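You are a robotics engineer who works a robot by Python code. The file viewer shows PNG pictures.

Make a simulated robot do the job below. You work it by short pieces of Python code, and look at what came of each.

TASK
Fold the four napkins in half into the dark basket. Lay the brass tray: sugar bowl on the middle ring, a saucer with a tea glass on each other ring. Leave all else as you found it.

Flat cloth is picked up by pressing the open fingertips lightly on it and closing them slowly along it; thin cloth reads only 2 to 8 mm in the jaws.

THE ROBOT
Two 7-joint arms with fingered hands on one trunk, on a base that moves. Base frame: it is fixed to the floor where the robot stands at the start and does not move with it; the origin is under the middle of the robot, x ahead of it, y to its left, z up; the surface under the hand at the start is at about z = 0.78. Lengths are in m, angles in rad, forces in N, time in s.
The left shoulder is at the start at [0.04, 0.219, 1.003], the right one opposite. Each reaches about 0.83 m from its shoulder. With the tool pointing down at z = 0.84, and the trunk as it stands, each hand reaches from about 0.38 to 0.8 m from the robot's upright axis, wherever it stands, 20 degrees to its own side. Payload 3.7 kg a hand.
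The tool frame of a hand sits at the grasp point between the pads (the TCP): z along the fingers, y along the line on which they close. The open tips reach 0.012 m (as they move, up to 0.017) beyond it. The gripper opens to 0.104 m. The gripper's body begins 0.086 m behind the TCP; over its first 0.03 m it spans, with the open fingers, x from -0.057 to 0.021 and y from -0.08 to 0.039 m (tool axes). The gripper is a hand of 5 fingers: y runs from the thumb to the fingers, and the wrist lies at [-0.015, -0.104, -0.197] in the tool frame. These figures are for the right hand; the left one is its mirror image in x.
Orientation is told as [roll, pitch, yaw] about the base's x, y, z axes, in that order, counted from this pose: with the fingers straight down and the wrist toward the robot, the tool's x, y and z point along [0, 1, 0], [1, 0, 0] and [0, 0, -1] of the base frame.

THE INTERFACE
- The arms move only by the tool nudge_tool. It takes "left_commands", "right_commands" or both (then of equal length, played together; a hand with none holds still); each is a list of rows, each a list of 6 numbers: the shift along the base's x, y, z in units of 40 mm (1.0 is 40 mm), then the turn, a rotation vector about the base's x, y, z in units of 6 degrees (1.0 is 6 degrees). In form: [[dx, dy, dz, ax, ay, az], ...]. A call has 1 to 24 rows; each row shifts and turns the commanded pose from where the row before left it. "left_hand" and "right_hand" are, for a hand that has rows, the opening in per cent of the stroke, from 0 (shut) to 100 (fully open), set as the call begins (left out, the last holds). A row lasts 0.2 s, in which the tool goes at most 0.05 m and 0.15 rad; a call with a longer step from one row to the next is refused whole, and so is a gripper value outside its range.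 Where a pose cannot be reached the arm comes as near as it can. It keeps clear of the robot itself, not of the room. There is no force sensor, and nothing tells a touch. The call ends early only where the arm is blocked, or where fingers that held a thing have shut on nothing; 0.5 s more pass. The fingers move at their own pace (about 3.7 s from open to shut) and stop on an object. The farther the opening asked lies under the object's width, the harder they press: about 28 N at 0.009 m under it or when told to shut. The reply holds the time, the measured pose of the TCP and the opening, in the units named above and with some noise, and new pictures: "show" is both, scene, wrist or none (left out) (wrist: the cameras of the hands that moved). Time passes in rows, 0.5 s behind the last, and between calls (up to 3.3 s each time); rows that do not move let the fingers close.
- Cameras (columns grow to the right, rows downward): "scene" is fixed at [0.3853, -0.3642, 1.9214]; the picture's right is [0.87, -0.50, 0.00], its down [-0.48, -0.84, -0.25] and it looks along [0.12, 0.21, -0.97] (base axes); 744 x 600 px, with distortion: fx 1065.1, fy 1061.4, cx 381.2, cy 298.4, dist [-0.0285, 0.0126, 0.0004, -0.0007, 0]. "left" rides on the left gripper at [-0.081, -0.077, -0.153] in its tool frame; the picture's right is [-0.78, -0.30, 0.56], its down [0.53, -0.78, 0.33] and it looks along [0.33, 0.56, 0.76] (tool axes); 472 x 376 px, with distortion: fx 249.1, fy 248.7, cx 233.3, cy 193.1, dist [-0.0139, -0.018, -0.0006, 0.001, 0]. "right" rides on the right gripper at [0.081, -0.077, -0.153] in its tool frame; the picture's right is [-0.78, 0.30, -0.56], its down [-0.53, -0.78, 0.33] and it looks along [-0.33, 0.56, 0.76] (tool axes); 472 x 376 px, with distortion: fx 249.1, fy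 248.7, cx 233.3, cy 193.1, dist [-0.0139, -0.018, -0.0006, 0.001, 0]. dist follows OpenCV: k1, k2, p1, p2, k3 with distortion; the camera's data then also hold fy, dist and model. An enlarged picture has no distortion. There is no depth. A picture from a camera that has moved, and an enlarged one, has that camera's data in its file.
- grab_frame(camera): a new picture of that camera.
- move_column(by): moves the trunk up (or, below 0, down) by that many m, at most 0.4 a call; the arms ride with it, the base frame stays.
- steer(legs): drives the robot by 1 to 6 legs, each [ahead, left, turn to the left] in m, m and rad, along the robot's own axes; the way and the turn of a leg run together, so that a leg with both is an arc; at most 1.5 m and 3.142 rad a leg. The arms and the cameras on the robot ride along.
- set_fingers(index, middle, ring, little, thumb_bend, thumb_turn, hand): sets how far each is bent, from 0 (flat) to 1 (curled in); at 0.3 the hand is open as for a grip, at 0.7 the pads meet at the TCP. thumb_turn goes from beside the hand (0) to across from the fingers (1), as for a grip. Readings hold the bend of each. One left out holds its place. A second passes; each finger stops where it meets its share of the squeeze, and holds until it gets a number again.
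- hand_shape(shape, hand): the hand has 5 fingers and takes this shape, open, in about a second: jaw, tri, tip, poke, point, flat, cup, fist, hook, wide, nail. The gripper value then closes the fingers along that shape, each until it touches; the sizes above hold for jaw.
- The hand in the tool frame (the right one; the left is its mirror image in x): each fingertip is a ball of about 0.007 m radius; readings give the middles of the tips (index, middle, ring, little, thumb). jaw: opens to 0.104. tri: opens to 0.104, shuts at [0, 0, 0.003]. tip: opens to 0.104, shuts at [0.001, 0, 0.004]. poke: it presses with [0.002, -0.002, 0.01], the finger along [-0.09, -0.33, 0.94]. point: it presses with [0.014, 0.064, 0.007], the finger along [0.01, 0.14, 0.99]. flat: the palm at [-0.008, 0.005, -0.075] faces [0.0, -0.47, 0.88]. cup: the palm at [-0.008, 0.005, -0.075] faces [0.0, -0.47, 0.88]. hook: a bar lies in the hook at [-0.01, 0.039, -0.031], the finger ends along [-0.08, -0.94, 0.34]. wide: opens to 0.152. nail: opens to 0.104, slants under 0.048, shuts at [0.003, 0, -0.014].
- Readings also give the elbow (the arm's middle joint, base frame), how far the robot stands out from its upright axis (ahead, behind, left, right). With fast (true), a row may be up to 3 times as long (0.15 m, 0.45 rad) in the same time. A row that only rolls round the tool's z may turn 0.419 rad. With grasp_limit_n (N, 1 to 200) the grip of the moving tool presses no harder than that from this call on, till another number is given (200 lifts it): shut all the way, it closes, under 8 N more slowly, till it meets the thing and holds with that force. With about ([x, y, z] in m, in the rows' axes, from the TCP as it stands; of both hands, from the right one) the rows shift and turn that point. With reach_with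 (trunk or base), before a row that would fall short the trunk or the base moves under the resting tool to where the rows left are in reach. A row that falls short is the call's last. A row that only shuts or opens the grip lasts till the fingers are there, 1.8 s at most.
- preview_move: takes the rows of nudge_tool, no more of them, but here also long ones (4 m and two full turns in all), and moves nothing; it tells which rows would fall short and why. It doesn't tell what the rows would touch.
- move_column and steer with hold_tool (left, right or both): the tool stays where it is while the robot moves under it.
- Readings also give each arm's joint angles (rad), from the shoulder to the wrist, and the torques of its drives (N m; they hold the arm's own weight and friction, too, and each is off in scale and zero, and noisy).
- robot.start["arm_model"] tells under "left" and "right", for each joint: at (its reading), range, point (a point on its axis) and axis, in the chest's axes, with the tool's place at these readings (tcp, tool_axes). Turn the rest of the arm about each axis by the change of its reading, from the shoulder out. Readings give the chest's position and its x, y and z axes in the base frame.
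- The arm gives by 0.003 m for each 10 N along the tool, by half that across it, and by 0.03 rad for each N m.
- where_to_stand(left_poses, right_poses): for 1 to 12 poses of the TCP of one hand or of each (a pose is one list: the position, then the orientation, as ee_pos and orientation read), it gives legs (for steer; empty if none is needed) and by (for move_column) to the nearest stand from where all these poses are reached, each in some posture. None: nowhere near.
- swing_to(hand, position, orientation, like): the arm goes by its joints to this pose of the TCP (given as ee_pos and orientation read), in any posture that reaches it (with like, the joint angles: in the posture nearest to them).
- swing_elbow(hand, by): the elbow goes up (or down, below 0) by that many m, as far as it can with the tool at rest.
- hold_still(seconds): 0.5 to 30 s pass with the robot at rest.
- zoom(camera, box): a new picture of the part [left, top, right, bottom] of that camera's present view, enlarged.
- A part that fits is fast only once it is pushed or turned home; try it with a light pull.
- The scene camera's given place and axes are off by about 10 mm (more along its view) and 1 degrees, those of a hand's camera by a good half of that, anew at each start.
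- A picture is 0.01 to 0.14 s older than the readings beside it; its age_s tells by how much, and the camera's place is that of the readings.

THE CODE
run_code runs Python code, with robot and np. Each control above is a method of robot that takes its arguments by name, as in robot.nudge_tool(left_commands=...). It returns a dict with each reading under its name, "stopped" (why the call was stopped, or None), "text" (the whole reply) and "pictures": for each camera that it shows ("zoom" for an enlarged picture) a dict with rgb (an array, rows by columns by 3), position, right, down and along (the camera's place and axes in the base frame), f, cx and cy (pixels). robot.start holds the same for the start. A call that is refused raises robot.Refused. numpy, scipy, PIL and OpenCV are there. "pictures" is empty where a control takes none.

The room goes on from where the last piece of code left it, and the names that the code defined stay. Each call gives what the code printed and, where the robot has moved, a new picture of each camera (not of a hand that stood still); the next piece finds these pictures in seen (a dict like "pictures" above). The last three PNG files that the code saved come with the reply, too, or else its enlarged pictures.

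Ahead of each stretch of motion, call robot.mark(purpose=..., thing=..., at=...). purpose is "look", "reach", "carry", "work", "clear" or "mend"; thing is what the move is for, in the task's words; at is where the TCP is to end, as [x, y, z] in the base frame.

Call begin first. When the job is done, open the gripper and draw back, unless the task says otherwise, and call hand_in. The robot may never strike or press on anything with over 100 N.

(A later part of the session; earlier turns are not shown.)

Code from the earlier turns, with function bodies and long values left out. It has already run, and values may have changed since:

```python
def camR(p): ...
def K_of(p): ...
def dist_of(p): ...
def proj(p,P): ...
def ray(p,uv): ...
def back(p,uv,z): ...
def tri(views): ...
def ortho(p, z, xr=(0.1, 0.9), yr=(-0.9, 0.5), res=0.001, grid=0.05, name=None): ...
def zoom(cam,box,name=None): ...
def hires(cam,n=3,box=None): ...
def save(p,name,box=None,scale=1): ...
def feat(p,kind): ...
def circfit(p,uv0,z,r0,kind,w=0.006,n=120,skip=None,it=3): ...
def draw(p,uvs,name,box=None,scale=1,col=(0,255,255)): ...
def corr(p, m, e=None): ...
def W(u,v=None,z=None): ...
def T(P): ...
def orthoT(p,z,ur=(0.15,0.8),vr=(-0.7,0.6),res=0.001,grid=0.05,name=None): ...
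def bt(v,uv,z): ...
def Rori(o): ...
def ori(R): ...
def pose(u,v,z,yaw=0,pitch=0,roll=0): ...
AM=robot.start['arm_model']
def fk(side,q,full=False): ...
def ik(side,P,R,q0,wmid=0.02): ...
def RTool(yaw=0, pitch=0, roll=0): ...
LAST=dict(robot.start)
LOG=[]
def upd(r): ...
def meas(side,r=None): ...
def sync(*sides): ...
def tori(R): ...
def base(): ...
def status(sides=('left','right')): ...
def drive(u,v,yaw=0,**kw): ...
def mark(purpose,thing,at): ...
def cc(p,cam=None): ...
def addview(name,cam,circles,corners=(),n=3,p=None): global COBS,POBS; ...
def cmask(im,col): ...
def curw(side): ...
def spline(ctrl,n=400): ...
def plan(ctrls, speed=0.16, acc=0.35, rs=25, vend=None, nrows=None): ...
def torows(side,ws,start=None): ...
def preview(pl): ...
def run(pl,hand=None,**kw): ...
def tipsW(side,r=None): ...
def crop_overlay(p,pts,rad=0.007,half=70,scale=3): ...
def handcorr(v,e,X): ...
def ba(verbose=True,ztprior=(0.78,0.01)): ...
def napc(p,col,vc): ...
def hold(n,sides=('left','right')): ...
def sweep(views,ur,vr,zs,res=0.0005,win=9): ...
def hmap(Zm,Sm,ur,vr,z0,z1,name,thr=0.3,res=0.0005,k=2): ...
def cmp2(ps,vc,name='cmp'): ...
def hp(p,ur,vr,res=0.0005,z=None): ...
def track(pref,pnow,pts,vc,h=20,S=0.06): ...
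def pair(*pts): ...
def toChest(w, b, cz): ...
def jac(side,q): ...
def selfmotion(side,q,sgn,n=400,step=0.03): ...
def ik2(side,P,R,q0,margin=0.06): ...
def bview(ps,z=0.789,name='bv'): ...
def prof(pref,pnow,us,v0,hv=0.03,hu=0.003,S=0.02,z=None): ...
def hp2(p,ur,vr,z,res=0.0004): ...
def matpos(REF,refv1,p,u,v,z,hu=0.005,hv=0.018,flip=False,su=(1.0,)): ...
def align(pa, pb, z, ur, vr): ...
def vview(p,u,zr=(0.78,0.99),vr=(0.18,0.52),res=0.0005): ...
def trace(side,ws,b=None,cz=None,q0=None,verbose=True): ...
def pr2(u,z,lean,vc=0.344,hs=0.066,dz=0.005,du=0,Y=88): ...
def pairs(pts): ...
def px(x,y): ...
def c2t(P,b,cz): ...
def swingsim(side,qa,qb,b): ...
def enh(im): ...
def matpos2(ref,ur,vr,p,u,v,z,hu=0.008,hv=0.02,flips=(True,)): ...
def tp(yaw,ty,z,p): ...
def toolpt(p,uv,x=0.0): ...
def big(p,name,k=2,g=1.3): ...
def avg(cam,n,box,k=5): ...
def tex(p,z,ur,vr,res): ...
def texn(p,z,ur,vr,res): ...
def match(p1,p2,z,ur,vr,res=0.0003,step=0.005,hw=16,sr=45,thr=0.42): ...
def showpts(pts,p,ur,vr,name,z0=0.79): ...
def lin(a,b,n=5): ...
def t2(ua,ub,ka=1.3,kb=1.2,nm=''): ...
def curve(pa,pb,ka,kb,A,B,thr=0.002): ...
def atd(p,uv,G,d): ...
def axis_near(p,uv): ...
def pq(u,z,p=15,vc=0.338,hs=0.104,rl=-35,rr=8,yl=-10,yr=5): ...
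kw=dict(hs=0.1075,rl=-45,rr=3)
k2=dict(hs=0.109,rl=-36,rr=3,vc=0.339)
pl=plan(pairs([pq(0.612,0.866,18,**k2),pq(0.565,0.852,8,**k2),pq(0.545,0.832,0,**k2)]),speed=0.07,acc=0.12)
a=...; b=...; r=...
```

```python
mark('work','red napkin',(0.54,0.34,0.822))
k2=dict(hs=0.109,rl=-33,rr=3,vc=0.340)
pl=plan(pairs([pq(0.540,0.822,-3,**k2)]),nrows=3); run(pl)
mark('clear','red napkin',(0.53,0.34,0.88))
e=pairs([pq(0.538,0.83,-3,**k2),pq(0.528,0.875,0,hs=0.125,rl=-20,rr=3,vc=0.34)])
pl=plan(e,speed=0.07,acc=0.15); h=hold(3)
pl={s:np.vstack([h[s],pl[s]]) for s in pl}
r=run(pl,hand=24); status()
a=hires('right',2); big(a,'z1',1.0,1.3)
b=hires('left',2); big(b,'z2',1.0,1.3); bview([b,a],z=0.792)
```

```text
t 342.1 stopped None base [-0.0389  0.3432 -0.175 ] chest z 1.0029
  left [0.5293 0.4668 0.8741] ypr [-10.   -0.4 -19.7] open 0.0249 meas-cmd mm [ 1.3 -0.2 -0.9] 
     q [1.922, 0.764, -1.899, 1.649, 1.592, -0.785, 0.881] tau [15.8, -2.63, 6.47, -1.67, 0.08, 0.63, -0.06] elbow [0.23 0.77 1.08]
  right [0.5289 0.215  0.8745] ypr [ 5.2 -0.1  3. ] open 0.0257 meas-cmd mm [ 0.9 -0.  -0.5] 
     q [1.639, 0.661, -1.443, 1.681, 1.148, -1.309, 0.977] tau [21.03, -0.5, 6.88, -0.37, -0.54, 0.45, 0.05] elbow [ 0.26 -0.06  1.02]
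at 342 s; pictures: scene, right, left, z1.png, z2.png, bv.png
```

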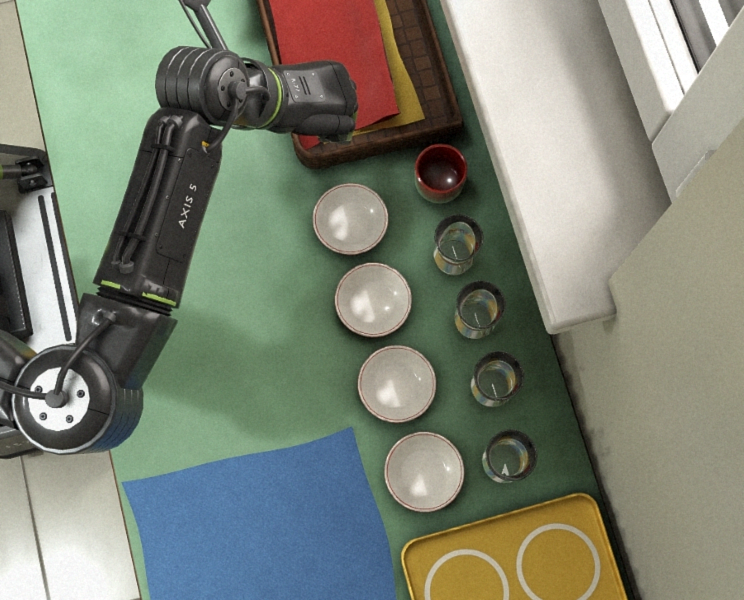

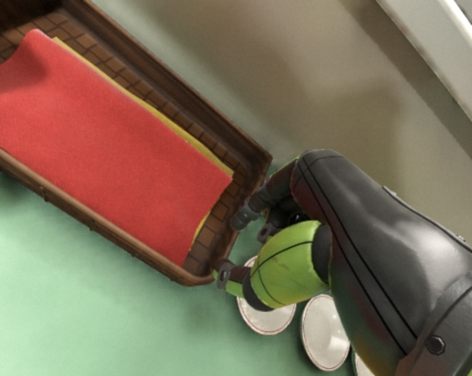

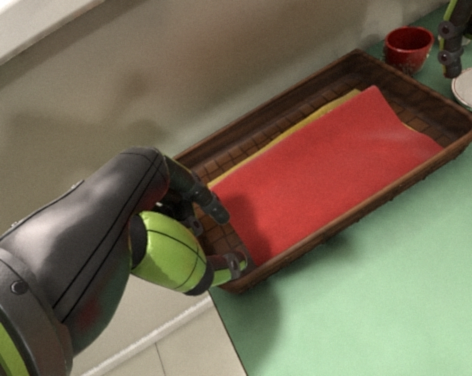

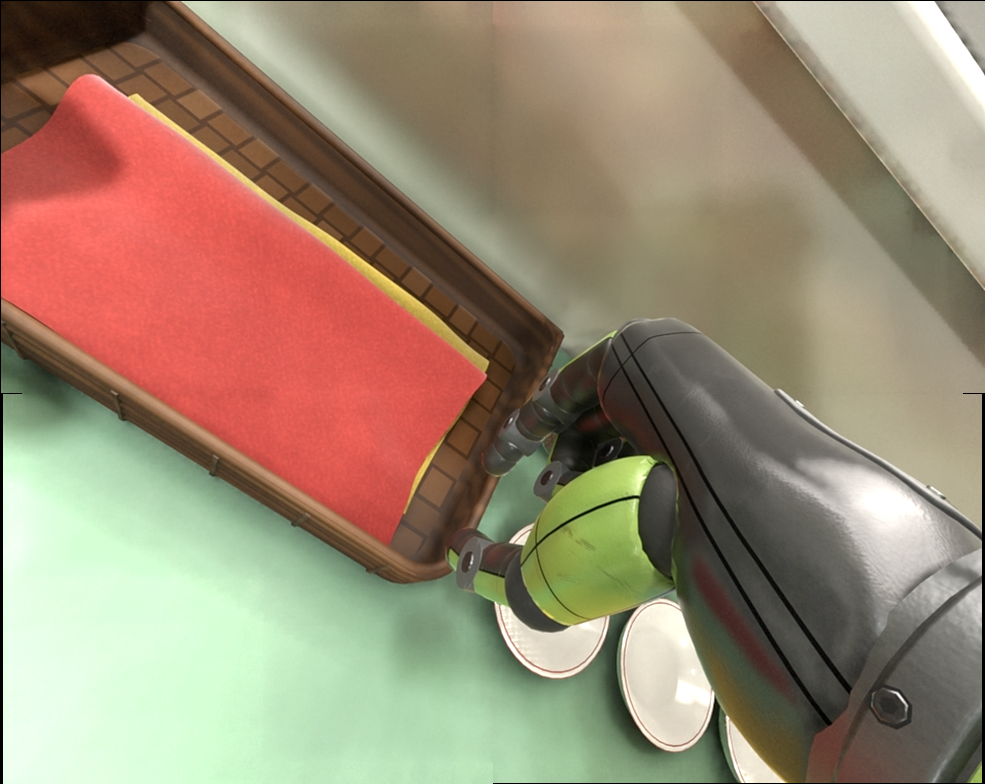

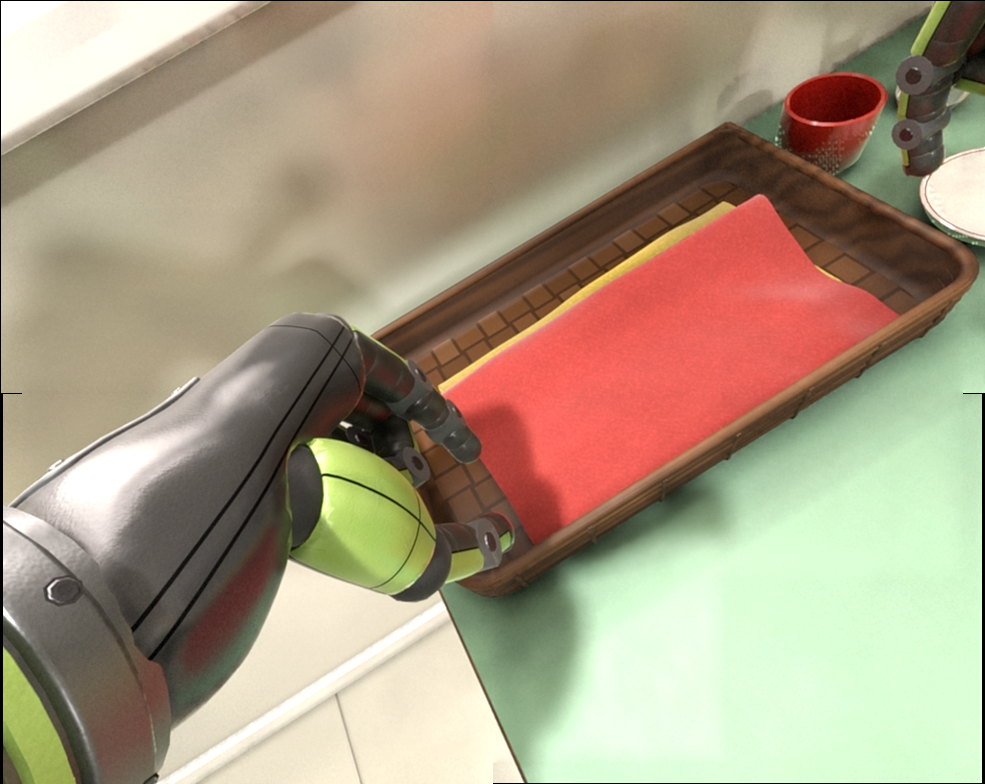

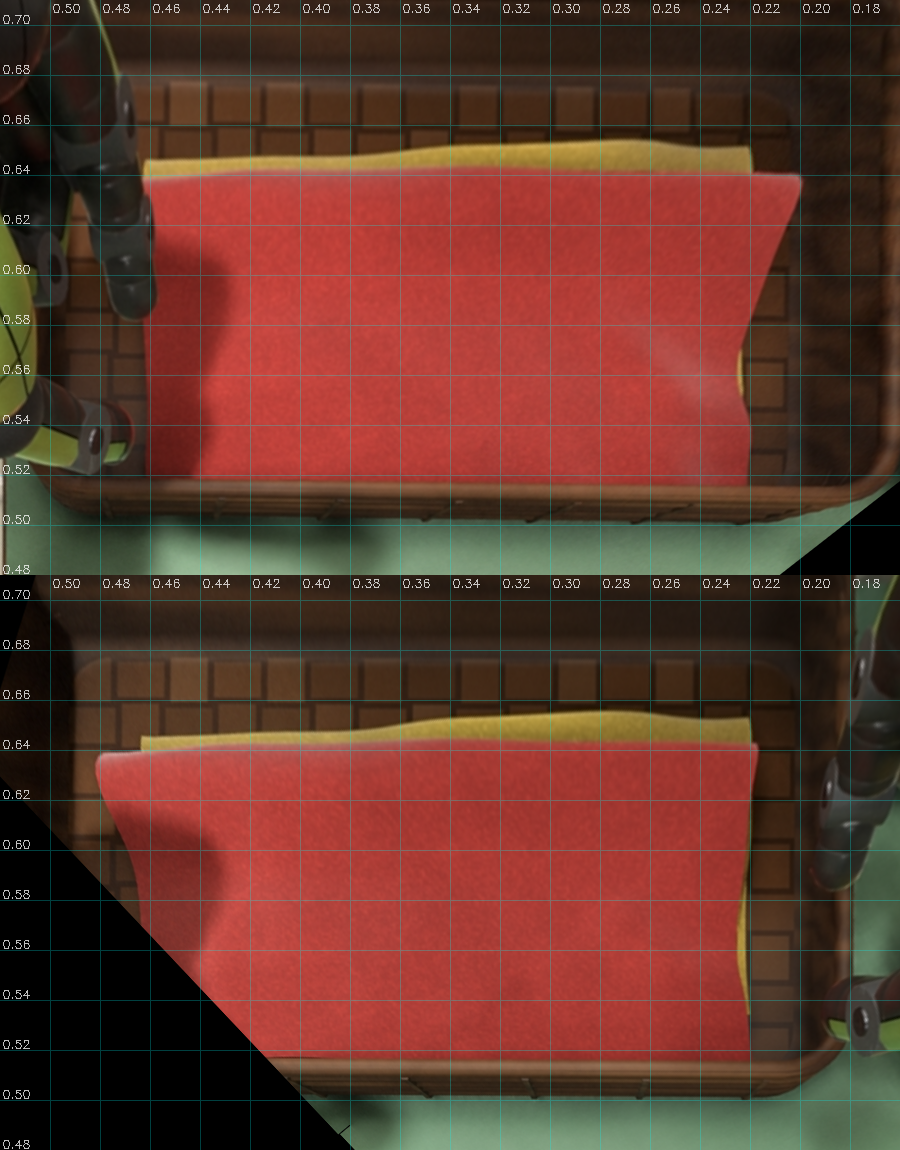

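```python
c=hires('scene',4,[240,0,480,170]); big(c,'z3',1.0,1.1)
S=hires('scene',2); So=cc(S); orthoT(So,0.7815,ur=(0.18,0.56),vr=(-0.32,0.0),res=0.0005,grid=0.02,name='o1')
for bu in (-0.14,-0.18,-0.22):
  for cz in (1.0,0.92):
    b_=np.array([bu,0.33,0]); print('base',bu,cz)
    seq=[(0.40,0.2,0.9,0,10,0),(0.35,-0.115,0.80,-20,15,0),(0.35,-0.405,0.79,-40,25,0),(0.34,0.0,0.79,0,15,0),(0.32,0.45,0.79,30,15,0),(0.25,0.25,0.85,10,40,0),(0.15,0.22,0.79,0,75,0),(0.21,0.22,0.775,0,75,0),(0.3,0.22,0.95,0,45,0),(0.45,0.23,1.06,0,30,0),(0.60,0.23,0.95,5,30,0),(0.645,0.23,0.872,5,40,0),(0.54,0.23,0.825,5,10,0)]
    o=trace('right',seq,b=b_,cz=cz,verbose=False); print('  err',[round(x[1],3) for x in o]); print('  pinch q',o[7][0].round(2),'pre',o[6][0].round(2),'far',o[11][0].round(2),'white',o[2][0].round(2))
```

```text
base -0.14 1.0
  err [np.float64(0.0), np.float64(0.0), np.float64(0.0), np.float64(0.0), np.float64(0.0), np.float64(0.054), np.float64(0.0), np.float64(0.0), np.float64(0.029), np.float64(0.0), np.float64(0.0), np.float64(0.0), np.float64(0.0)]
  pinch q [ 0.69  0.68 -1.97  2.23 -1.5  -1.87  1.65] pre [ 0.59  0.65 -2.06  2.33 -1.71 -1.95  1.48] far [ 1.03  0.05 -0.43  1.03 -0.01 -0.7   0.41] white [ 1.41  1.51 -1.67  1.24  0.71 -0.46  1.09]
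base -0.14 0.92
  err [np.float64(0.0), np.float64(0.0), np.float64(0.0), np.float64(0.0), np.float64(0.0), np.float64(0.057), np.float64(0.142), np.float64(0.11), np.float64(0.011), np.float64(0.0), np.float64(0.0), np.float64(0.0), np.float64(0.0)]
  pinch q [ 2.27 -0.34 -2.49  2.45  0.82 -1.95  2.94] pre [ 2.4  -0.34 -2.16  2.45  1.24 -1.95  2.94] far [ 1.83  0.3  -1.99  1.04  0.57 -0.56  1.5 ] white [ 1.51  1.54 -1.5   1.27  0.92 -0.65  0.76]
base -0.18 1.0
  err [np.float64(0.0), np.float64(0.0), np.float64(0.0), np.float64(0.0), np.float64(0.0), np.float64(0.024), np.float64(0.0), np.float64(0.0), np.float64(0.0), np.float64(0.0), np.float64(0.0), np.float64(0.0), np.float64(0.0)]
  pinch q [ 0.8   0.67 -1.97  2.17 -1.37 -1.86  1.74] pre [ 0.72  0.66 -2.05  2.3  -1.55 -1.95  1.57] far [ 1.34  0.14 -1.06  0.67  0.22 -0.48  0.86] white [ 1.38  1.38 -1.61  1.07  0.79 -0.45  1.  ]
base -0.18 0.92
  err [np.float64(0.0), np.float64(0.0), np.float64(0.0), np.float64(0.0), np.float64(0.0), np.float64(0.03), np.float64(0.12), np.float64(0.092), np.float64(0.0), np.float64(0.0), np.float64(0.0), np.float64(0.0), np.float64(0.0)]
  pinch q [ 2.3  -0.34 -2.51  2.45  0.8  -1.95  2.94] pre [ 2.34 -0.34 -2.36  2.45  0.98 -1.95  2.94] far [ 1.86  0.08 -2.37  0.68  0.93 -0.3   1.5 ] white [ 1.43  1.41 -1.38  1.11  0.92 -0.65  0.7 ]
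base -0.22 1.0
  err [np.float64(0.0), np.float64(0.0), np.float64(0.0), np.float64(0.0), np.float64(0.0), np.float64(0.0), np.float64(0.0), np.float64(0.0), np.float64(0.0), np.float64(0.0), np.float64(0.0), np.float64(0.017), np.float64(0.0)]
  pinch q [ 0.72  0.7  -1.75  2.1  -1.33 -1.66  1.78] pre [ 0.64  0.71 -1.83  2.25 -1.47 -1.76  1.64] far [ 1.46 -0.08 -1.17  0.13  0.52 -0.19  0.65] white [ 1.38  1.22 -1.58  0.86  0.9  -0.43  0.86]
base -0.22 0.92
  err [np.float64(0.0), np.float64(0.0), np.float64(0.0), np.float64(0.0), np.float64(0.0), np.float64(0.0), np.float64(0.008), np.float64(0.0), np.float64(0.0), np.float64(0.0), np.float64(0.006), np.float64(0.016), np.float64(0.0)]
  pinch q [ 1.07  0.7  -1.94  2.33 -1.12 -1.83  1.66] pre [ 0.96  0.65 -1.99  2.45 -1.33 -1.95  1.48] far [ 1.58 -0.09 -0.92  0.13  0.57 -0.3   0.36] white [ 1.46  1.25 -1.38  0.91  0.96 -0.63  0.61]
at 342 s; pictures: z3.png, o1.png
```

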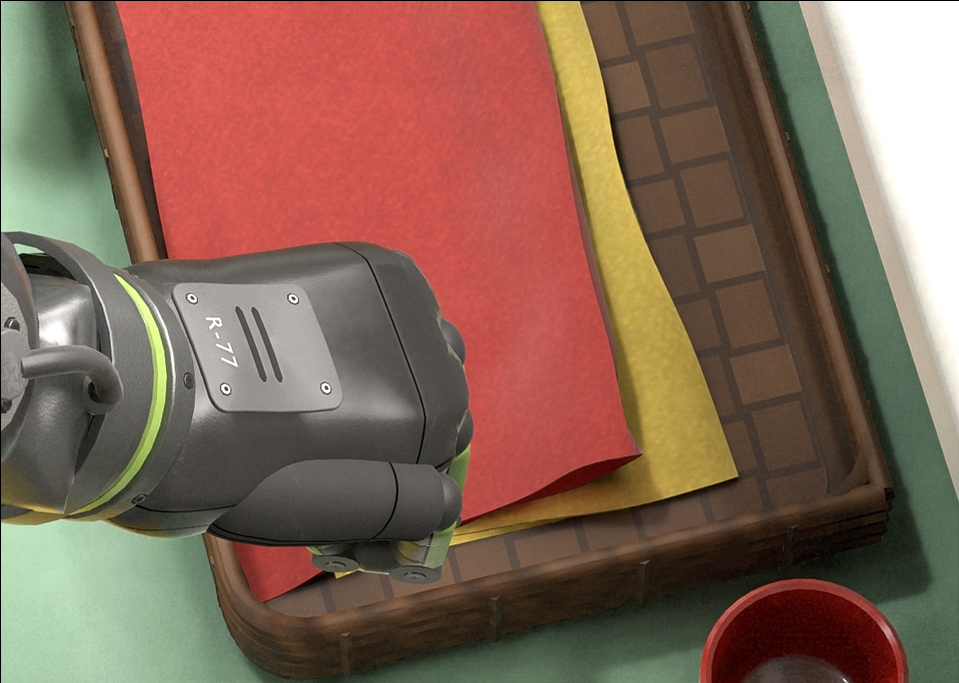

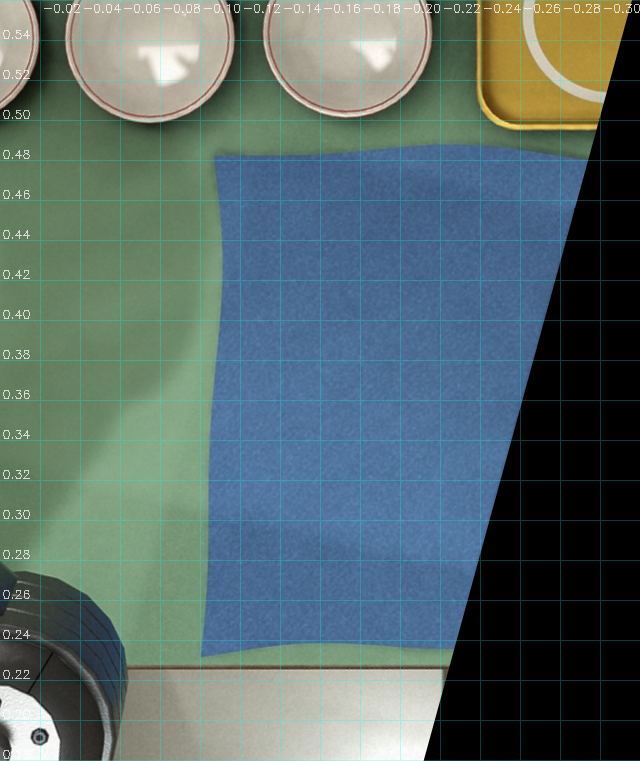

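```python
import time
status(['left','right'])
print(base())
p=robot.grab_frame(camera='scene')['pictures']['scene']
big(p,'scene.png',2,1.0)
```

```text
t 342.1 stopped None base [-0.0389  0.3432 -0.175 ] chest z 1.0029
  left [0.5293 0.4668 0.8741] ypr [-10.   -0.4 -19.7] open 0.0249 meas-cmd mm [ 1.3 -0.2 -0.9] 
     q [1.922, 0.764, -1.899, 1.649, 1.592, -0.785, 0.881] tau [15.8, -2.63, 6.47, -1.67, 0.08, 0.63, -0.06] elbow [0.23 0.77 1.08]
  right [0.5289 0.215  0.8745] ypr [ 5.2 -0.1  3. ] open 0.0257 meas-cmd mm [ 0.9 -0.  -0.5] 
     q [1.639, 0.661, -1.443, 1.681, 1.148, -1.309, 0.977] tau [21.03, -0.5, 6.88, -0.37, -0.54, 0.45, 0.05] elbow [ 0.26 -0.06  1.02]
[-0.0389  0.3432 -0.175 ]
at 342 s; pictures: scene.png.png
```

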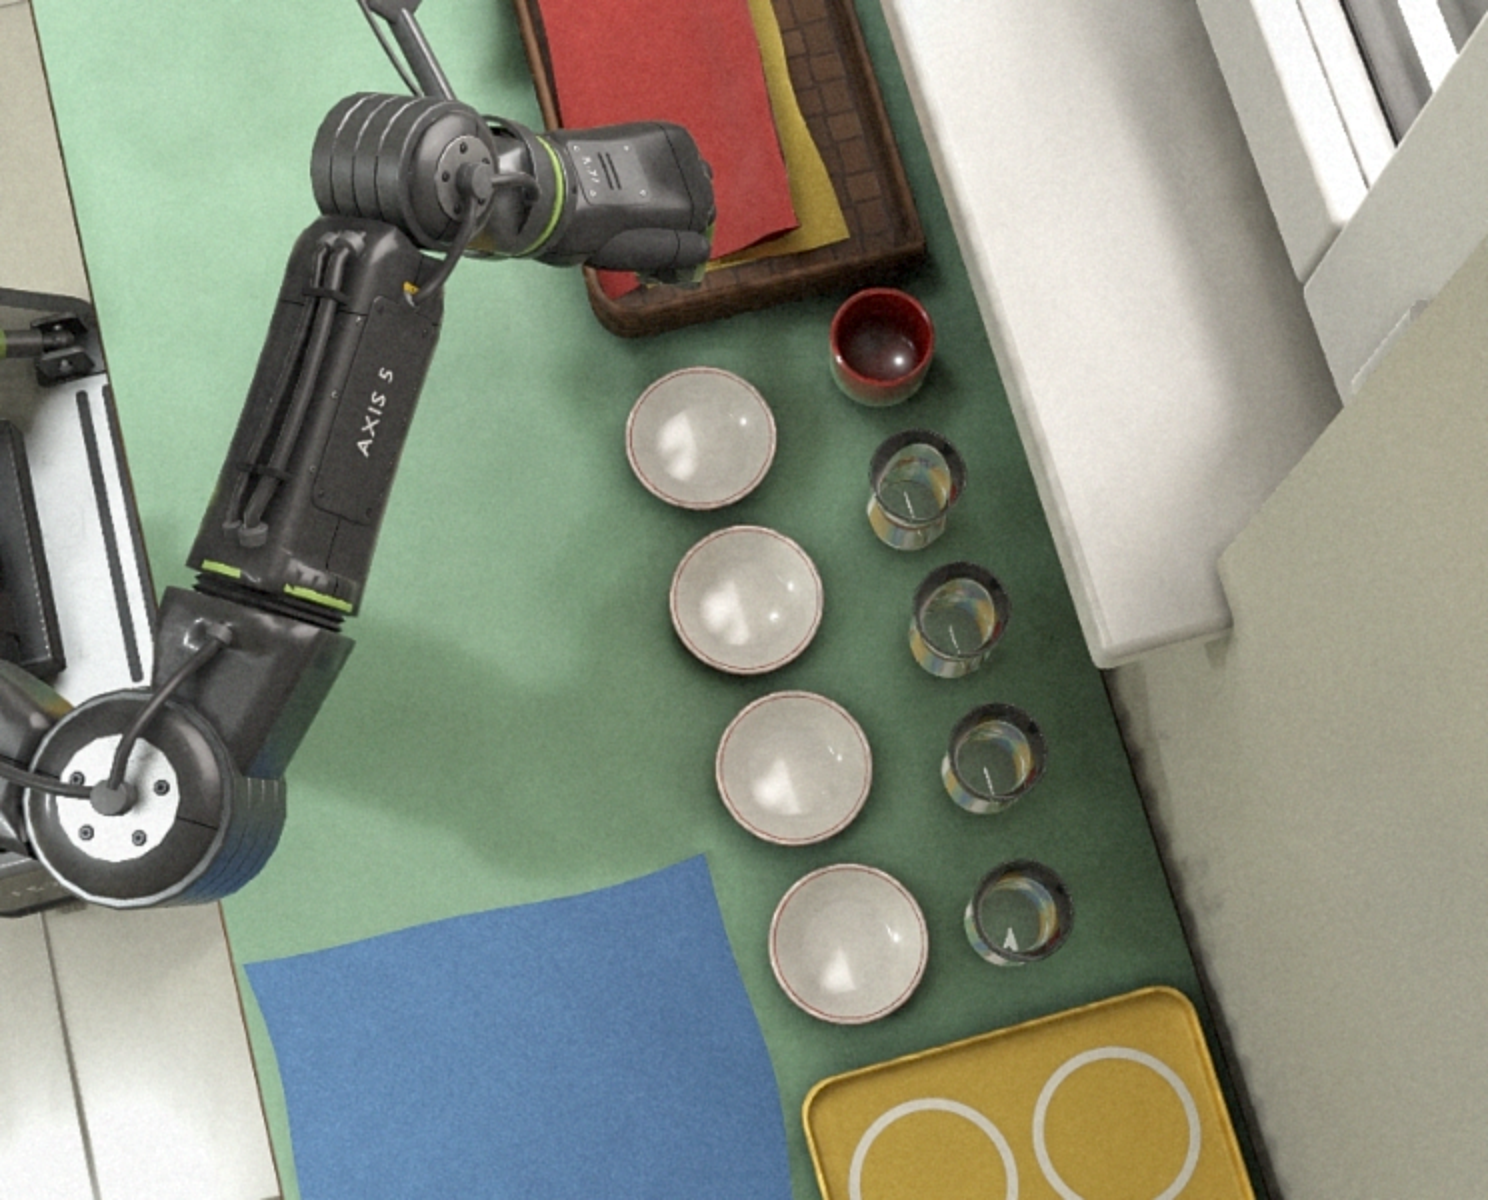

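```python
pl_=robot.grab_frame(camera='left')['pictures']['left']; pr_=robot.grab_frame(camera='right')['pictures']['right']
big(pl_,'l',2,1.2); big(pr_,'r',2,1.2)
print(LAST.keys())
print({k:v for k,v in LAST.items() if k not in('pictures','text')})
bs=set()
for r in LOG:
    for k in r:
        if 'base' in k: bs.add((k,tuple(np.round(np.ravel(r[k]),2))))
print(sorted(bs))
am=robot.start['arm_model']['right']; print(am)
```

```text
dict_keys(['stopped', 'text', 'time', 'left_ee_pos', 'left_orientation', 'left_opening', 'left_shape', 'left_bend', 'left_fingertips', 'left_joint angles', 'left_joint torques', 'left_elbow', 'right_ee_pos', 'right_orientation', 'right_opening', 'right_shape', 'right_bend', 'right_fingertips', 'right_joint angles', 'right_joint torques', 'right_elbow', 'trunk travel left (down, up)', 'robot x, y, heading', 'stands out', 'chest position', 'chest axes', 'pictures', 'arm_model', "left joints allow a turn about the tool's z of", "right joints allow a turn about the tool's z of", 'stopped in row 1 (left hand)', 'stopped in row 11 (right hand)'])
{'stopped': None, 'time': 342.1, 'left_ee_pos': [0.6296, 0.3189, 0.8741], 'left_orientation': [-0.344, 0.007, -0.428], 'left_opening': 0.0249, 'left_shape': 'tip', 'left_bend': [0.6, 0.93, 0.95, 0.96, 0.61, 1.0], 'left_fingertips': [[-0.0002, 0.0204, 0.0046], [0.0088, -0.0033, -0.0474], [0.0242, -0.0069, -0.0548], [0.0357, -0.0082, -0.0616], [-0.0002, -0.0204, 0.004]], 'left_joint angles': [1.922, 0.764, -1.899, 1.649, 1.592, -0.785, 0.881], 'left_joint torques': [15.8, -2.63, 6.47, -1.67, 0.08, 0.63, -0.06], 'left_elbow': [0.4151, 0.6851, 1.0809], 'right_ee_pos': [0.5659, 0.0752, 0.8745], 'right_orientation': [0.052, 0.002, -0.164], 'right_opening': 0.0257, 'right_shape': 'tip', 'right_bend': [0.6, 0.93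, 0.95, 0.96, 0.6, 1.0], 'right_fingertips': [[-0.0001, 0.0183, 0.0043], [-0.0096, -0.0041, -0.047], [-0.0253, -0.0068, -0.0543], [-0.0357, -0.0076, -0.0617], [0.0, -0.0201, 0.0024]], 'right_joint angles': [1.639, 0.661, -1.443, 1.681, 1.148, -1.309, 0.977], 'right_joint torques': [21.03, -0.5, 6.88, -0.37, -0.54, 0.45, 0.05], 'right_elbow': [0.2359, -0.1189, 1.024], 'trunk travel left (down, up)': [-0.24, 0.232], 'robot x, y, heading': [0.0486, 0.342, -0.257], 'stands out': [0.62, 0.42, 0.5, 0.47], 'chest position': [0.0479, 0.3429, 1.0029], 'chest axes': [[0.9668, -0.2556, -0.0021], [0.2556, 0.9668, -0.0002], [0.0021, -0.0004, 1.0]], 'arm_model': {'left': {'at': [1.54497, 0.19548, -1.08629, 1.36764, 0.85818, -1.7003, 0.9629], 'range': [[-1.15192, 2.96706], [-0.40143, 2.56563], [-2.56563, 2.56563], [0.03491, 2.51327], [-2.86234, 2.86234], [-2.00713, 2.00713], [-3.00197, 3.00197]], 'point': [[0.0386, 0.1523, 0.0004], [0.0386, 0.2208, 0.0003], [0.1319, 0.2393, -0.002], [0.3533, 0.265, 0.0018], [0.4071, 0.1964, 0.0415], [0.4823, 0.0351, 0.1308], [0.5154, 0.035, 0.0868]], 'axis': [[0.0, -1.0, 0.0016], [0.0245, 0.0016, 0.9997], [-0.9807, -0.1942, 0.0243], [0.0688, -0.4583, -0.8861], [-0.3774, 0.8103, -0.4484], [-0.6538, -0.576, -0.4906], [-0.6016, 0.0025, 0.7988]], 'slides': [False, False, False, False, False, False, False], 'tcp': [0.5867, 0.0193, -0.0664], 'tool_axes': [[-0.0033, 1.0, -0.0056], [1.0, 0.0033, -0.0003], [-0.0003, -0.0056, -1.0]]}, 'right': {'at': [-0.10507, 2.07904, 0.3269, 1.91358, 1.79769, -0.99763, 0.54838], 'range': [[-1.15192, 2.96706], [-0.40143, 2.56563], [-2.56563, 2.56563], [0.03491, 2.51327], [-2.86234, 2.86234], [-2.00713, 2.00713], [-3.00197, 3.00197]], 'point': [[0.0386, -0.149, 0.0009], [0.0386, -0.2175, 0.001], [0.0434, -0.3006, 0.0472], [0.074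, -0.4912, 0.1586], [0.1655, -0.4653, 0.1696], [0.3443, -0.3775, 0.171], [0.3777, -0.3772, 0.1273]], 'axis': [[0.0, -1.0, 0.0016], [-0.9946, 0.0002, 0.1034], [0.0503, -0.8728, 0.4855], [-0.2338, 0.4623, 0.8554], [0.8976, 0.4408, 0.0071], [0.4168, -0.8537, 0.3123], [0.6075, 0.006, -0.7943]], 'slides': [False, False, False, False, False, False, False], 'tcp': [0.4501, -0.3612, -0.0254], 'tool_axes': [[-0.0031, 1.0, 0.0052], [1.0, 0.003, 0.0071], [0.0071, 0.0052, -1.0]]}}, "left joints allow a turn about the tool's z of": [1.92, -2.269], "right joints allow a turn about the tool's z of": [2.094, -2.094], 'stopped in row 1 (left hand)': 'the held thing left the tool; the commanded pose is now the measured one', 'stopped in row 11 (right hand)': 'the held thing left the tool; the commanded pose is now the measured one'}
[]
{'at': [-0.10507, 2.07904, 0.3269, 1.91358, 1.79769, -0.99763, 0.54838], 'range': [[-1.15192, 2.96706], [-0.40143, 2.56563], [-2.56563, 2.56563], [0.03491, 2.51327], [-2.86234, 2.86234], [-2.00713, 2.00713], [-3.00197, 3.00197]], 'point': [[0.0386, -0.149, 0.0009], [0.0386, -0.2175, 0.001], [0.0434, -0.3006, 0.0472], [0.074, -0.4912, 0.1586], [0.1655, -0.4653, 0.1696], [0.3443, -0.3775, 0.171], [0.3777, -0.3772, 0.1273]], 'axis': [[0.0, -1.0, 0.0016], [-0.9946, 0.0002, 0.1034], [0.0503, -0.8728, 0.4855], [-0.2338, 0.4623, 0.8554], [0.8976, 0.4408, 0.0071], [0.4168, -0.8537, 0.3123], [0.6075, 0.006, -0.7943]], 'slides': [False, False, False, False, False, False, False], 'tcp': [0.4501, -0.3612, -0.0254], 'tool_axes': [[-0.0031, 1.0, 0.0052], [1.0, 0.003, 0.0071], [0.0071, 0.0052, -1.0]]}
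at 342 s; pictures: l.png, r.png
```

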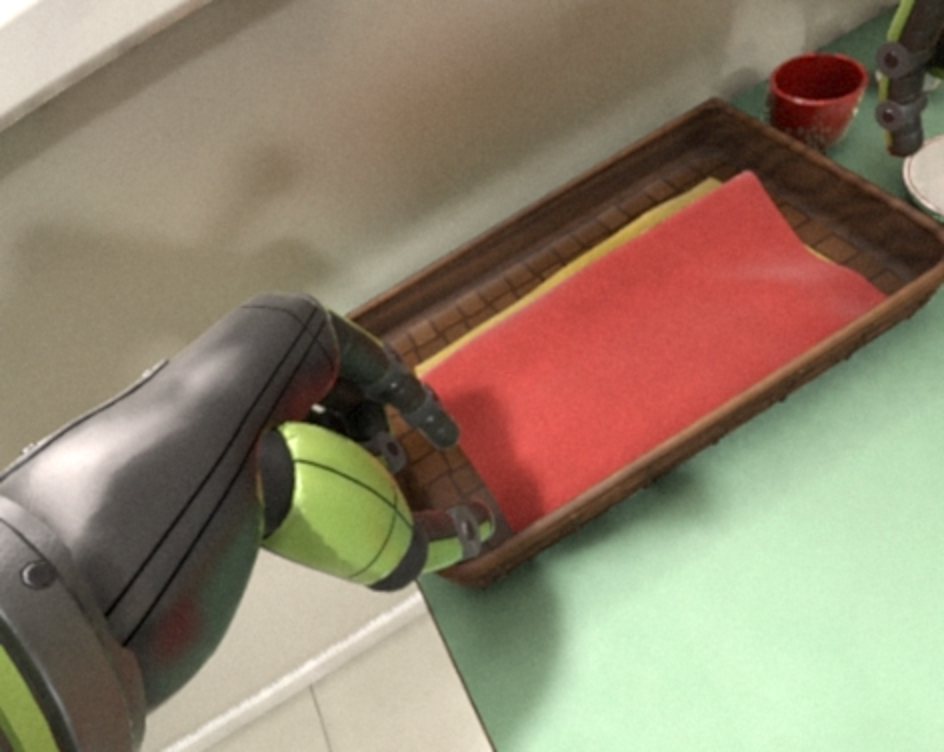

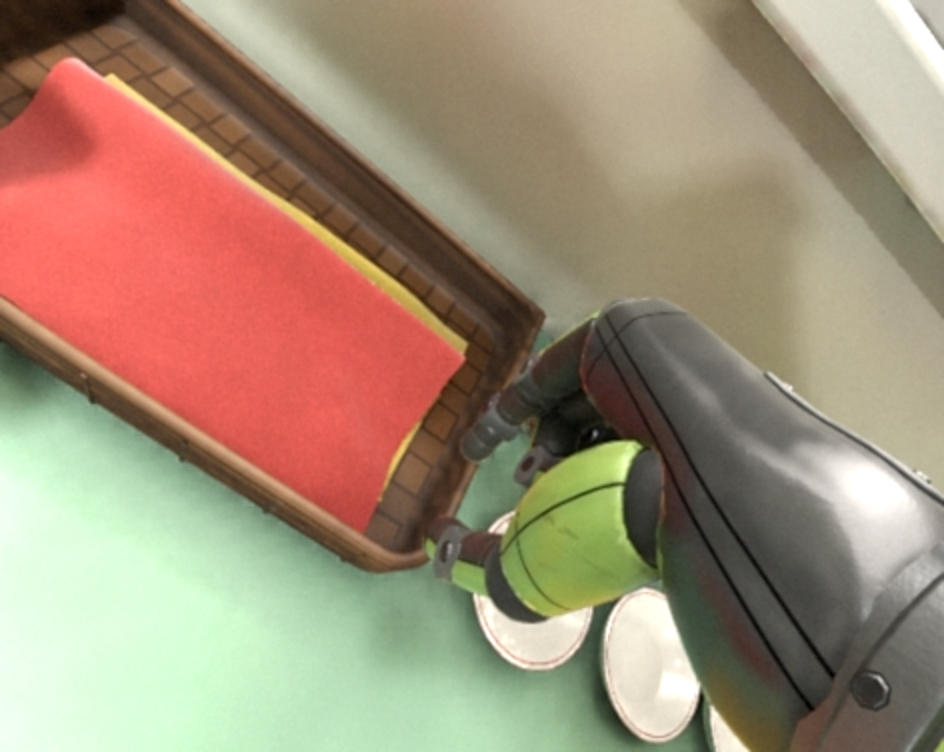

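```python
def chk(side,ws,b,cz,q0=None):
    out=trace(side,ws,b,cz,q0,False); rg=np.array(AM[side]['range'])
    e=max(o[1] for o in out); m=min(np.min(np.minimum(o[0]-rg[:,0],rg[:,1]-o[0])) for o in out)
    return out,e,m
start=(0.528,0.215,0.875,5,0,3)
dend=(0.33,0.44,0.79,0,0,0)
for ub in (-0.08,-0.12,-0.16,-0.20):
  for cz in (1.0,1.1):
    for yaw,p in ((0,75),(25,75),(40,75),(25,60),(40,60)):
        pin=(0.21,0.228,0.775,yaw,p,0); pre=(0.18,0.22,0.76,yaw,p,0); mid=(0.26,0.26,0.85,yaw/2,p/2,0)
        ws=lin(start,dend,3)+lin(dend,mid,4)+lin(mid,pre,4)+lin(pre,pin,1)
        out,e,m=chk('right',ws,(ub,0.338,0),cz)
        q=out[-1][0]; pts=fk('right',q,True)[2]
        print(ub,cz,yaw,p,'errs',np.round([out[2][1],out[6][1],out[10][1],out[11][1]],3),'q',q.round(2),'elb',(pts[3]+[ub,0.338,cz]).round(2))
```

```text
-0.08 1.0 0 75 errs [0.    0.056 0.174 0.154] q [ 2.04 -0.34 -2.51  2.45  0.79 -1.95  2.94] elb [0.23 0.24 1.12]
-0.08 1.0 25 75 errs [0.    0.083 0.197 0.178] q [ 2.02 -0.34 -2.51  2.45  0.55 -1.95  2.93] elb [0.23 0.24 1.11]
-0.08 1.0 40 75 errs [0.    0.099 0.    0.   ] q [ 1.09  1.04 -2.47  2.27 -1.85 -1.45  2.3 ] elb [ 0.1  -0.15  0.91]
-0.08 1.0 25 60 errs [0.    0.077 0.165 0.148] q [ 1.96 -0.34 -2.51  2.45  0.56 -1.95  2.88] elb [0.24 0.24 1.1 ]
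-0.08 1.0 40 60 errs [0.    0.083 0.    0.003] q [-0.73  0.87 -0.22  2.45 -2.52 -0.26  2.94] elb [-0.17 -0.12  0.83]
-0.08 1.1 0 75 errs [0.    0.029 0.19  0.175] q [ 1.83 -0.34 -2.51  2.39  0.8  -1.95  2.94] elb [0.25 0.24 1.16]
-0.08 1.1 25 75 errs [0.    0.032 0.    0.   ] q [ 0.82  0.68 -2.46  1.93 -1.66 -1.89  2.15] elb [ 0.13 -0.07  0.92]
-0.08 1.1 40 75 errs [0.    0.035 0.    0.   ] q [ 0.92  0.79 -2.49  1.89 -1.81 -1.68  2.39] elb [ 0.13 -0.1   0.95]
-0.08 1.1 25 60 errs [0.    0.043 0.    0.   ] q [ 0.9   0.78 -2.47  2.16 -1.47 -1.7   2.08] elb [ 0.13 -0.09  0.94]
-0.08 1.1 40 60 errs [0.    0.048 0.    0.   ] q [ 1.01  0.95 -2.48  2.12 -1.67 -1.37  2.31] elb [ 0.11 -0.13  0.98]
-0.12 1.0 0 75 errs [0.    0.04  0.153 0.134] q [ 2.09 -0.34 -2.51  2.45  0.79 -1.95  2.94] elb [0.18 0.24 1.13]
-0.12 1.0 25 75 errs [0.    0.063 0.    0.   ] q [ 1.09  0.83 -2.46  2.27 -1.58 -1.73  2.06] elb [ 0.11 -0.11  0.89]
-0.12 1.0 40 75 errs [0.    0.067 0.    0.   ] q [ 1.2   1.   -2.47  2.21 -1.75 -1.44  2.39] elb [ 0.08 -0.14  0.92]
-0.12 1.0 25 60 errs [0.    0.052 0.002 0.005] q [ 1.22  0.91 -2.51  2.45 -1.33 -1.58  2.01] elb [ 0.11 -0.12  0.92]
-0.12 1.0 40 60 errs [0.    0.054 0.    0.   ] q [ 1.32  1.17 -2.45  2.4  -1.53 -1.1   2.29] elb [ 0.05 -0.17  0.95]
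-0.12 1.1 0 75 errs [0. 0. 0. 0.] q [ 0.48  0.6  -1.94  1.87 -1.58 -1.89  1.89] elb [ 0.04 -0.04  0.86]
-0.12 1.1 25 75 errs [0.    0.013 0.    0.   ] q [ 0.93  0.65 -2.48  1.89 -1.54 -1.88  2.23] elb [ 0.12 -0.06  0.93]
-0.12 1.1 40 75 errs [0.    0.014 0.    0.   ] q [ 1.    0.76 -2.48  1.84 -1.73 -1.66  2.48] elb [ 0.11 -0.09  0.96]
-0.12 1.1 25 60 errs [0.   0.02 0.   0.  ] q [ 1.01  0.77 -2.47  2.13 -1.37 -1.65  2.16] elb [ 0.11 -0.09  0.96]
-0.12 1.1 40 60 errs [0.    0.021 0.    0.   ] q [ 1.1   0.92 -2.48  2.07 -1.59 -1.34  2.39] elb [ 0.09 -0.12  1.  ]
-0.16 1.0 0 75 errs [0.    0.017 0.137 0.122] q [ 2.12 -0.34 -2.51  2.44  0.79 -1.95  2.94] elb [0.14 0.24 1.14]
-0.16 1.0 25 75 errs [0.    0.032 0.    0.   ] q [ 1.2   0.8  -2.46  2.21 -1.46 -1.71  2.16] elb [ 0.09 -0.1   0.9 ]
-0.16 1.0 40 75 errs [0.    0.032 0.    0.   ] q [ 1.28  0.95 -2.46  2.14 -1.66 -1.42  2.47] elb [ 0.06 -0.13  0.93]
-0.16 1.0 25 60 errs [0.    0.022 0.    0.   ] q [ 1.32  0.92 -2.45  2.41 -1.2  -1.49  2.08] elb [ 0.07 -0.12  0.94]
-0.16 1.0 40 60 errs [0.    0.022 0.    0.   ] q [ 1.42  1.1  -2.45  2.32 -1.44 -1.08  2.38] elb [ 0.03 -0.16  0.96]
-0.16 1.1 0 75 errs [0. 0. 0. 0.] q [ 0.61  0.58 -1.98  1.83 -1.45 -1.89  1.95] elb [ 0.03 -0.04  0.87]
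-0.16 1.1 25 75 errs [0. 0. 0. 0.] q [ 0.9   0.72 -2.31  1.84 -1.54 -1.71  2.31] elb [ 0.06 -0.08  0.94]
-0.16 1.1 40 75 errs [0. 0. 0. 0.] q [ 0.92  0.84 -2.25  1.77 -1.77 -1.48  2.59] elb [ 0.05 -0.1   0.96]
-0.16 1.1 25 60 errs [0. 0. 0. 0.] q [ 0.91  0.88 -2.19  2.07 -1.38 -1.41  2.19] elb [ 0.04 -0.11  0.96]
-0.16 1.1 40 60 errs [0. 0. 0. 0.] q [ 0.97  0.99 -2.17  2.   -1.63 -1.12  2.48] elb [ 0.03 -0.14  0.99]
-0.2 1.0 0 75 errs [0. 0. 0. 0.] q [ 0.91  0.64 -2.03  2.14 -1.27 -1.89  1.79] elb [ 0.04 -0.06  0.83]
-0.2 1.0 25 75 errs [0. 0. 0. 0.] q [ 1.2   0.84 -2.33  2.14 -1.4  -1.57  2.25] elb [ 0.04 -0.11  0.91]
-0.2 1.0 40 75 errs [0. 0. 0. 0.] q [ 1.17  1.   -2.2   2.05 -1.67 -1.25  2.57] elb [ 0.   -0.14  0.92]
-0.2 1.0 25 60 errs [0. 0. 0. 0.] q [ 1.43  0.87 -2.45  2.32 -1.1  -1.44  2.18] elb [ 0.05 -0.11  0.96]
-0.2 1.0 40 60 errs [0. 0. 0. 0.] q [ 1.47  1.05 -2.41  2.23 -1.39 -1.04  2.46] elb [ 0.01 -0.15  0.97]
-0.2 1.1 0 75 errs [0. 0. 0. 0.] q [ 0.74  0.55 -2.03  1.77 -1.32 -1.89  2.03] elb [ 0.02 -0.03  0.89]
-0.2 1.1 25 75 errs [0. 0. 0. 0.] q [ 0.92  0.72 -2.23  1.77 -1.5  -1.62  2.39] elb [ 0.03 -0.08  0.94]
-0.2 1.1 40 75 errs [0. 0. 0. 0.] q [ 0.94  0.82 -2.17  1.69 -1.75 -1.41  2.68] elb [ 0.02 -0.1   0.96]
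-0.2 1.1 25 60 errs [0. 0. 0. 0.] q [ 0.95  0.86 -2.13  2.   -1.33 -1.32  2.25] elb [ 0.01 -0.11  0.97]
-0.2 1.1 40 60 errs [0. 0. 0. 0.] q [ 0.97  0.98 -2.06  1.92 -1.62 -1.03  2.56] elb [-0.01 -0.13  0.98]
at 342 s; pictures: none, as the robot has not moved
```

```python
def seqs(rl=20,pp=75):
    def mir(w): return (w[0],0.676-w[1],w[2],-w[3],w[4],-w[5])
    pin=(0.212,0.228,0.778,0,pp,rl); pre=(0.17,0.215,0.76,0,pp,rl); mid=(0.25,0.26,0.85,0,pp/2,rl/2)
    lay=[(0.25,0.228,0.88,0,50,rl),(0.36,0.228,1.02,0,25,rl),(0.45,0.228,1.065,0,15,rl),(0.53,0.228,1.03,0,20,rl),(0.578,0.228,0.965,0,24,rl),(0.645,0.228,0.872,0,28,rl),(0.565,0.228,0.852,0,10,rl),(0.548,0.228,0.825,0,0,rl)]
    R=[(0.417,0.215,0.96,5,0,3),(0.358,-0.125,0.79,0,0,0),(0.358,-0.41,0.79,0,0,-28),(0.345,0,0.79,0,0,-10),(0.325,0.443,0.79,0,0,5),mid,pre,pin]+lay
    L=[(0.417,0.467,0.96,-10,0,-20),mir(mid),mir(pre),mir(pin)]+[mir(w) for w in lay]
    return R,L
for ub,cz in ((-0.13,1.10),(-0.15,1.08),(-0.15,1.12),(-0.17,1.08),(-0.12,1.15)):
    R_,L_=seqs()
    for side,S in (('right',R_),('left',L_)):
        ws=[]
        for a,b in zip(S[:-1],S[1:]): ws+=lin(a,b,3)
        out,e,m=chk(side,ws,(ub,0.338,0),cz)
        print(ub,cz,side,np.round([o[1] for o in out[2::3]],3),'max',round(e,3),'margin',round(m,2))
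R_,L_=seqs(); S=R_; ws=[]
for a,b in zip(S[:-1],S[1:]): ws+=lin(a,b,3)
out=trace('right',ws,(-0.15,0.338,0),1.1,None,False)
for w,o in list(zip(ws,out))[2::3]: print(np.round(w,3),o[0].round(2),round(o[1],4),(fk('right',o[0],True)[2][3]+[-0.15,0.338,1.1]).round(2))
```

```text
-0.13 1.1 right [0.    0.    0.    0.    0.009 0.    0.    0.01  0.    0.    0.    0.    0.    0.    0.   ] max 0.03 margin 0.06
-0.13 1.1 left [0.009 0.    0.    0.01  0.    0.    0.    0.    0.    0.    0.   ] max 0.03 margin 0.06
-0.15 1.08 right [0.    0.    0.    0.    0.01  0.    0.    0.013 0.    0.    0.    0.    0.    0.    0.   ] max 0.023 margin 0.06
-0.15 1.08 left [0.009 0.    0.    0.013 0.    0.    0.    0.    0.    0.    0.   ] max 0.023 margin 0.06
-0.15 1.12 right [0. 0. 0. 0. 0. 0. 0. 0. 0. 0. 0. 0. 0. 0. 0.] max 0.005 margin 0.06
-0.15 1.12 left [0. 0. 0. 0. 0. 0. 0. 0. 0. 0. 0.] max 0.004 margin 0.06
-0.17 1.08 right [0.    0.    0.    0.    0.    0.    0.    0.001 0.    0.    0.    0.    0.    0.    0.   ] max 0.005 margin 0.06
-0.17 1.08 left [0.    0.    0.    0.001 0.    0.    0.    0.    0.    0.    0.   ] max 0.005 margin 0.06
-0.12 1.15 right [0. 0. 0. 0. 0. 0. 0. 0. 0. 0. 0. 0. 0. 0. 0.] max 0.009 margin 0.06
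-0.12 1.15 left [0. 0. 0. 0. 0. 0. 0. 0. 0. 0. 0.] max 0.009 margin 0.06
[ 0.358 -0.125  0.79   0.     0.     0.   ] [ 1.06  1.33 -1.32  1.56  1.25 -0.7   0.34] 0.0 [-0.03 -0.18  1.06]
[  0.358  -0.41    0.79    0.      0.    -28.   ] [ 1.08  1.14 -1.24  0.6   1.57 -0.56 -0.75] 0.0 [ 0.02 -0.16  1.04]
[  0.345   0.      0.79    0.      0.    -10.   ] [ 1.14  1.17 -1.43  1.92  0.7  -1.07  0.92] 0.0 [ 0.02 -0.16  1.05]
[0.325 0.443 0.79  0.    0.    5.   ] [ 1.18  0.06 -1.51  1.59  0.54 -1.49  1.55] 0.0 [0.18 0.12 0.98]
[ 0.25  0.26  0.85  0.   37.5  10.  ] [ 1.24  0.67 -2.04  2.45 -0.4  -1.71  1.96] 0.0 [ 0.13 -0.06  1.01]
[ 0.17   0.215  0.76   0.    75.    20.   ] [ 0.71  0.7  -2.27  1.83 -1.61 -1.87  2.27] 0.0 [ 0.04 -0.07  0.9 ]
[ 0.212  0.228  0.778  0.    75.    20.   ] [ 0.8   0.69 -2.22  1.86 -1.52 -1.78  2.29] 0.0 [ 0.06 -0.07  0.92]
[ 0.25   0.228  0.88   0.    50.    20.   ] [ 1.35  0.87 -2.3   2.45 -0.84 -1.53  2.19] 0.0007 [ 0.1  -0.11  1.04]
[ 0.36   0.228  1.02   0.    25.    20.   ] [ 2.23  0.85 -2.2   2.23  0.59 -0.83  1.98] 0.0 [ 0.07 -0.11  1.23]
[ 0.45   0.228  1.065  0.    15.    20.   ] [ 2.27  0.64 -2.2   1.72  1.33 -0.6   1.39] 0.0 [ 0.1  -0.06  1.26]
[ 0.53   0.228  1.03   0.    20.    20.   ] [ 2.08  0.53 -2.2   1.43  1.21 -0.44  1.39] 0.0 [ 0.14 -0.02  1.23]
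[ 0.578  0.228  0.965  0.    24.    20.   ] [ 1.84  0.46 -2.12  1.23  0.9  -0.34  1.53] 0.0 [ 0.17 -0.01  1.17]
[ 0.645  0.228  0.872  0.    28.    20.   ] [ 1.54  0.2  -2.19  0.63  0.85 -0.04  1.58] 0.0 [0.2  0.07 1.08]
[ 0.565  0.228  0.852  0.    10.    20.   ] [ 1.73  0.33 -2.32  1.03  1.61 -0.24  1.03] 0.0 [0.19 0.03 1.14]
[ 0.548  0.228  0.825  0.     0.    20.   ] [ 1.65  0.32 -2.18  0.93  1.91 -0.45  0.67] 0.0 [0.19 0.03 1.11]
at 342 s; pictures: none, as the robot has not moved
```

```python
mark('reach','blue napkin',(0.358,-0.125,0.80))
drive(-0.15,0.340,0)
upd(robot.move_column(by=0.117)); sync()
status()
ps=hires('scene',3)
im=orthoT(cc(ps),0.781,(0.18,0.56),(-0.42,0.52),0.0007,0.05,'o')
```

```text
leg [-0.1111 -0.0034  0.0031]
t 345.9 stopped None base [-0.1509  0.3367  0.1688] chest z 1.1183
  left [0.4183 0.4661 0.9895] ypr [ -9.7  -0.4 -19.8] open 0.0249 meas-cmd mm [0. 0. 0.] 
     q [1.927, 0.768, -1.904, 1.653, 1.595, -0.782, 0.881] tau [15.93, -1.76, 6.59, -1.16, 0.02, 0.59, -0.03] elbow [0.12 0.77 1.2 ]
  right [0.4185 0.2135 0.9911] ypr [ 5.3 -0.2  3. ] open 0.0257 meas-cmd mm [0. 0. 0.] 
     q [1.644, 0.663, -1.445, 1.684, 1.152, -1.312, 0.979] tau [21.49, -0.18, 6.97, 0.22, -0.5, 0.4, 0.03] elbow [ 0.15 -0.06  1.14]
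at 346 s; pictures: scene, right, left, o.png
```

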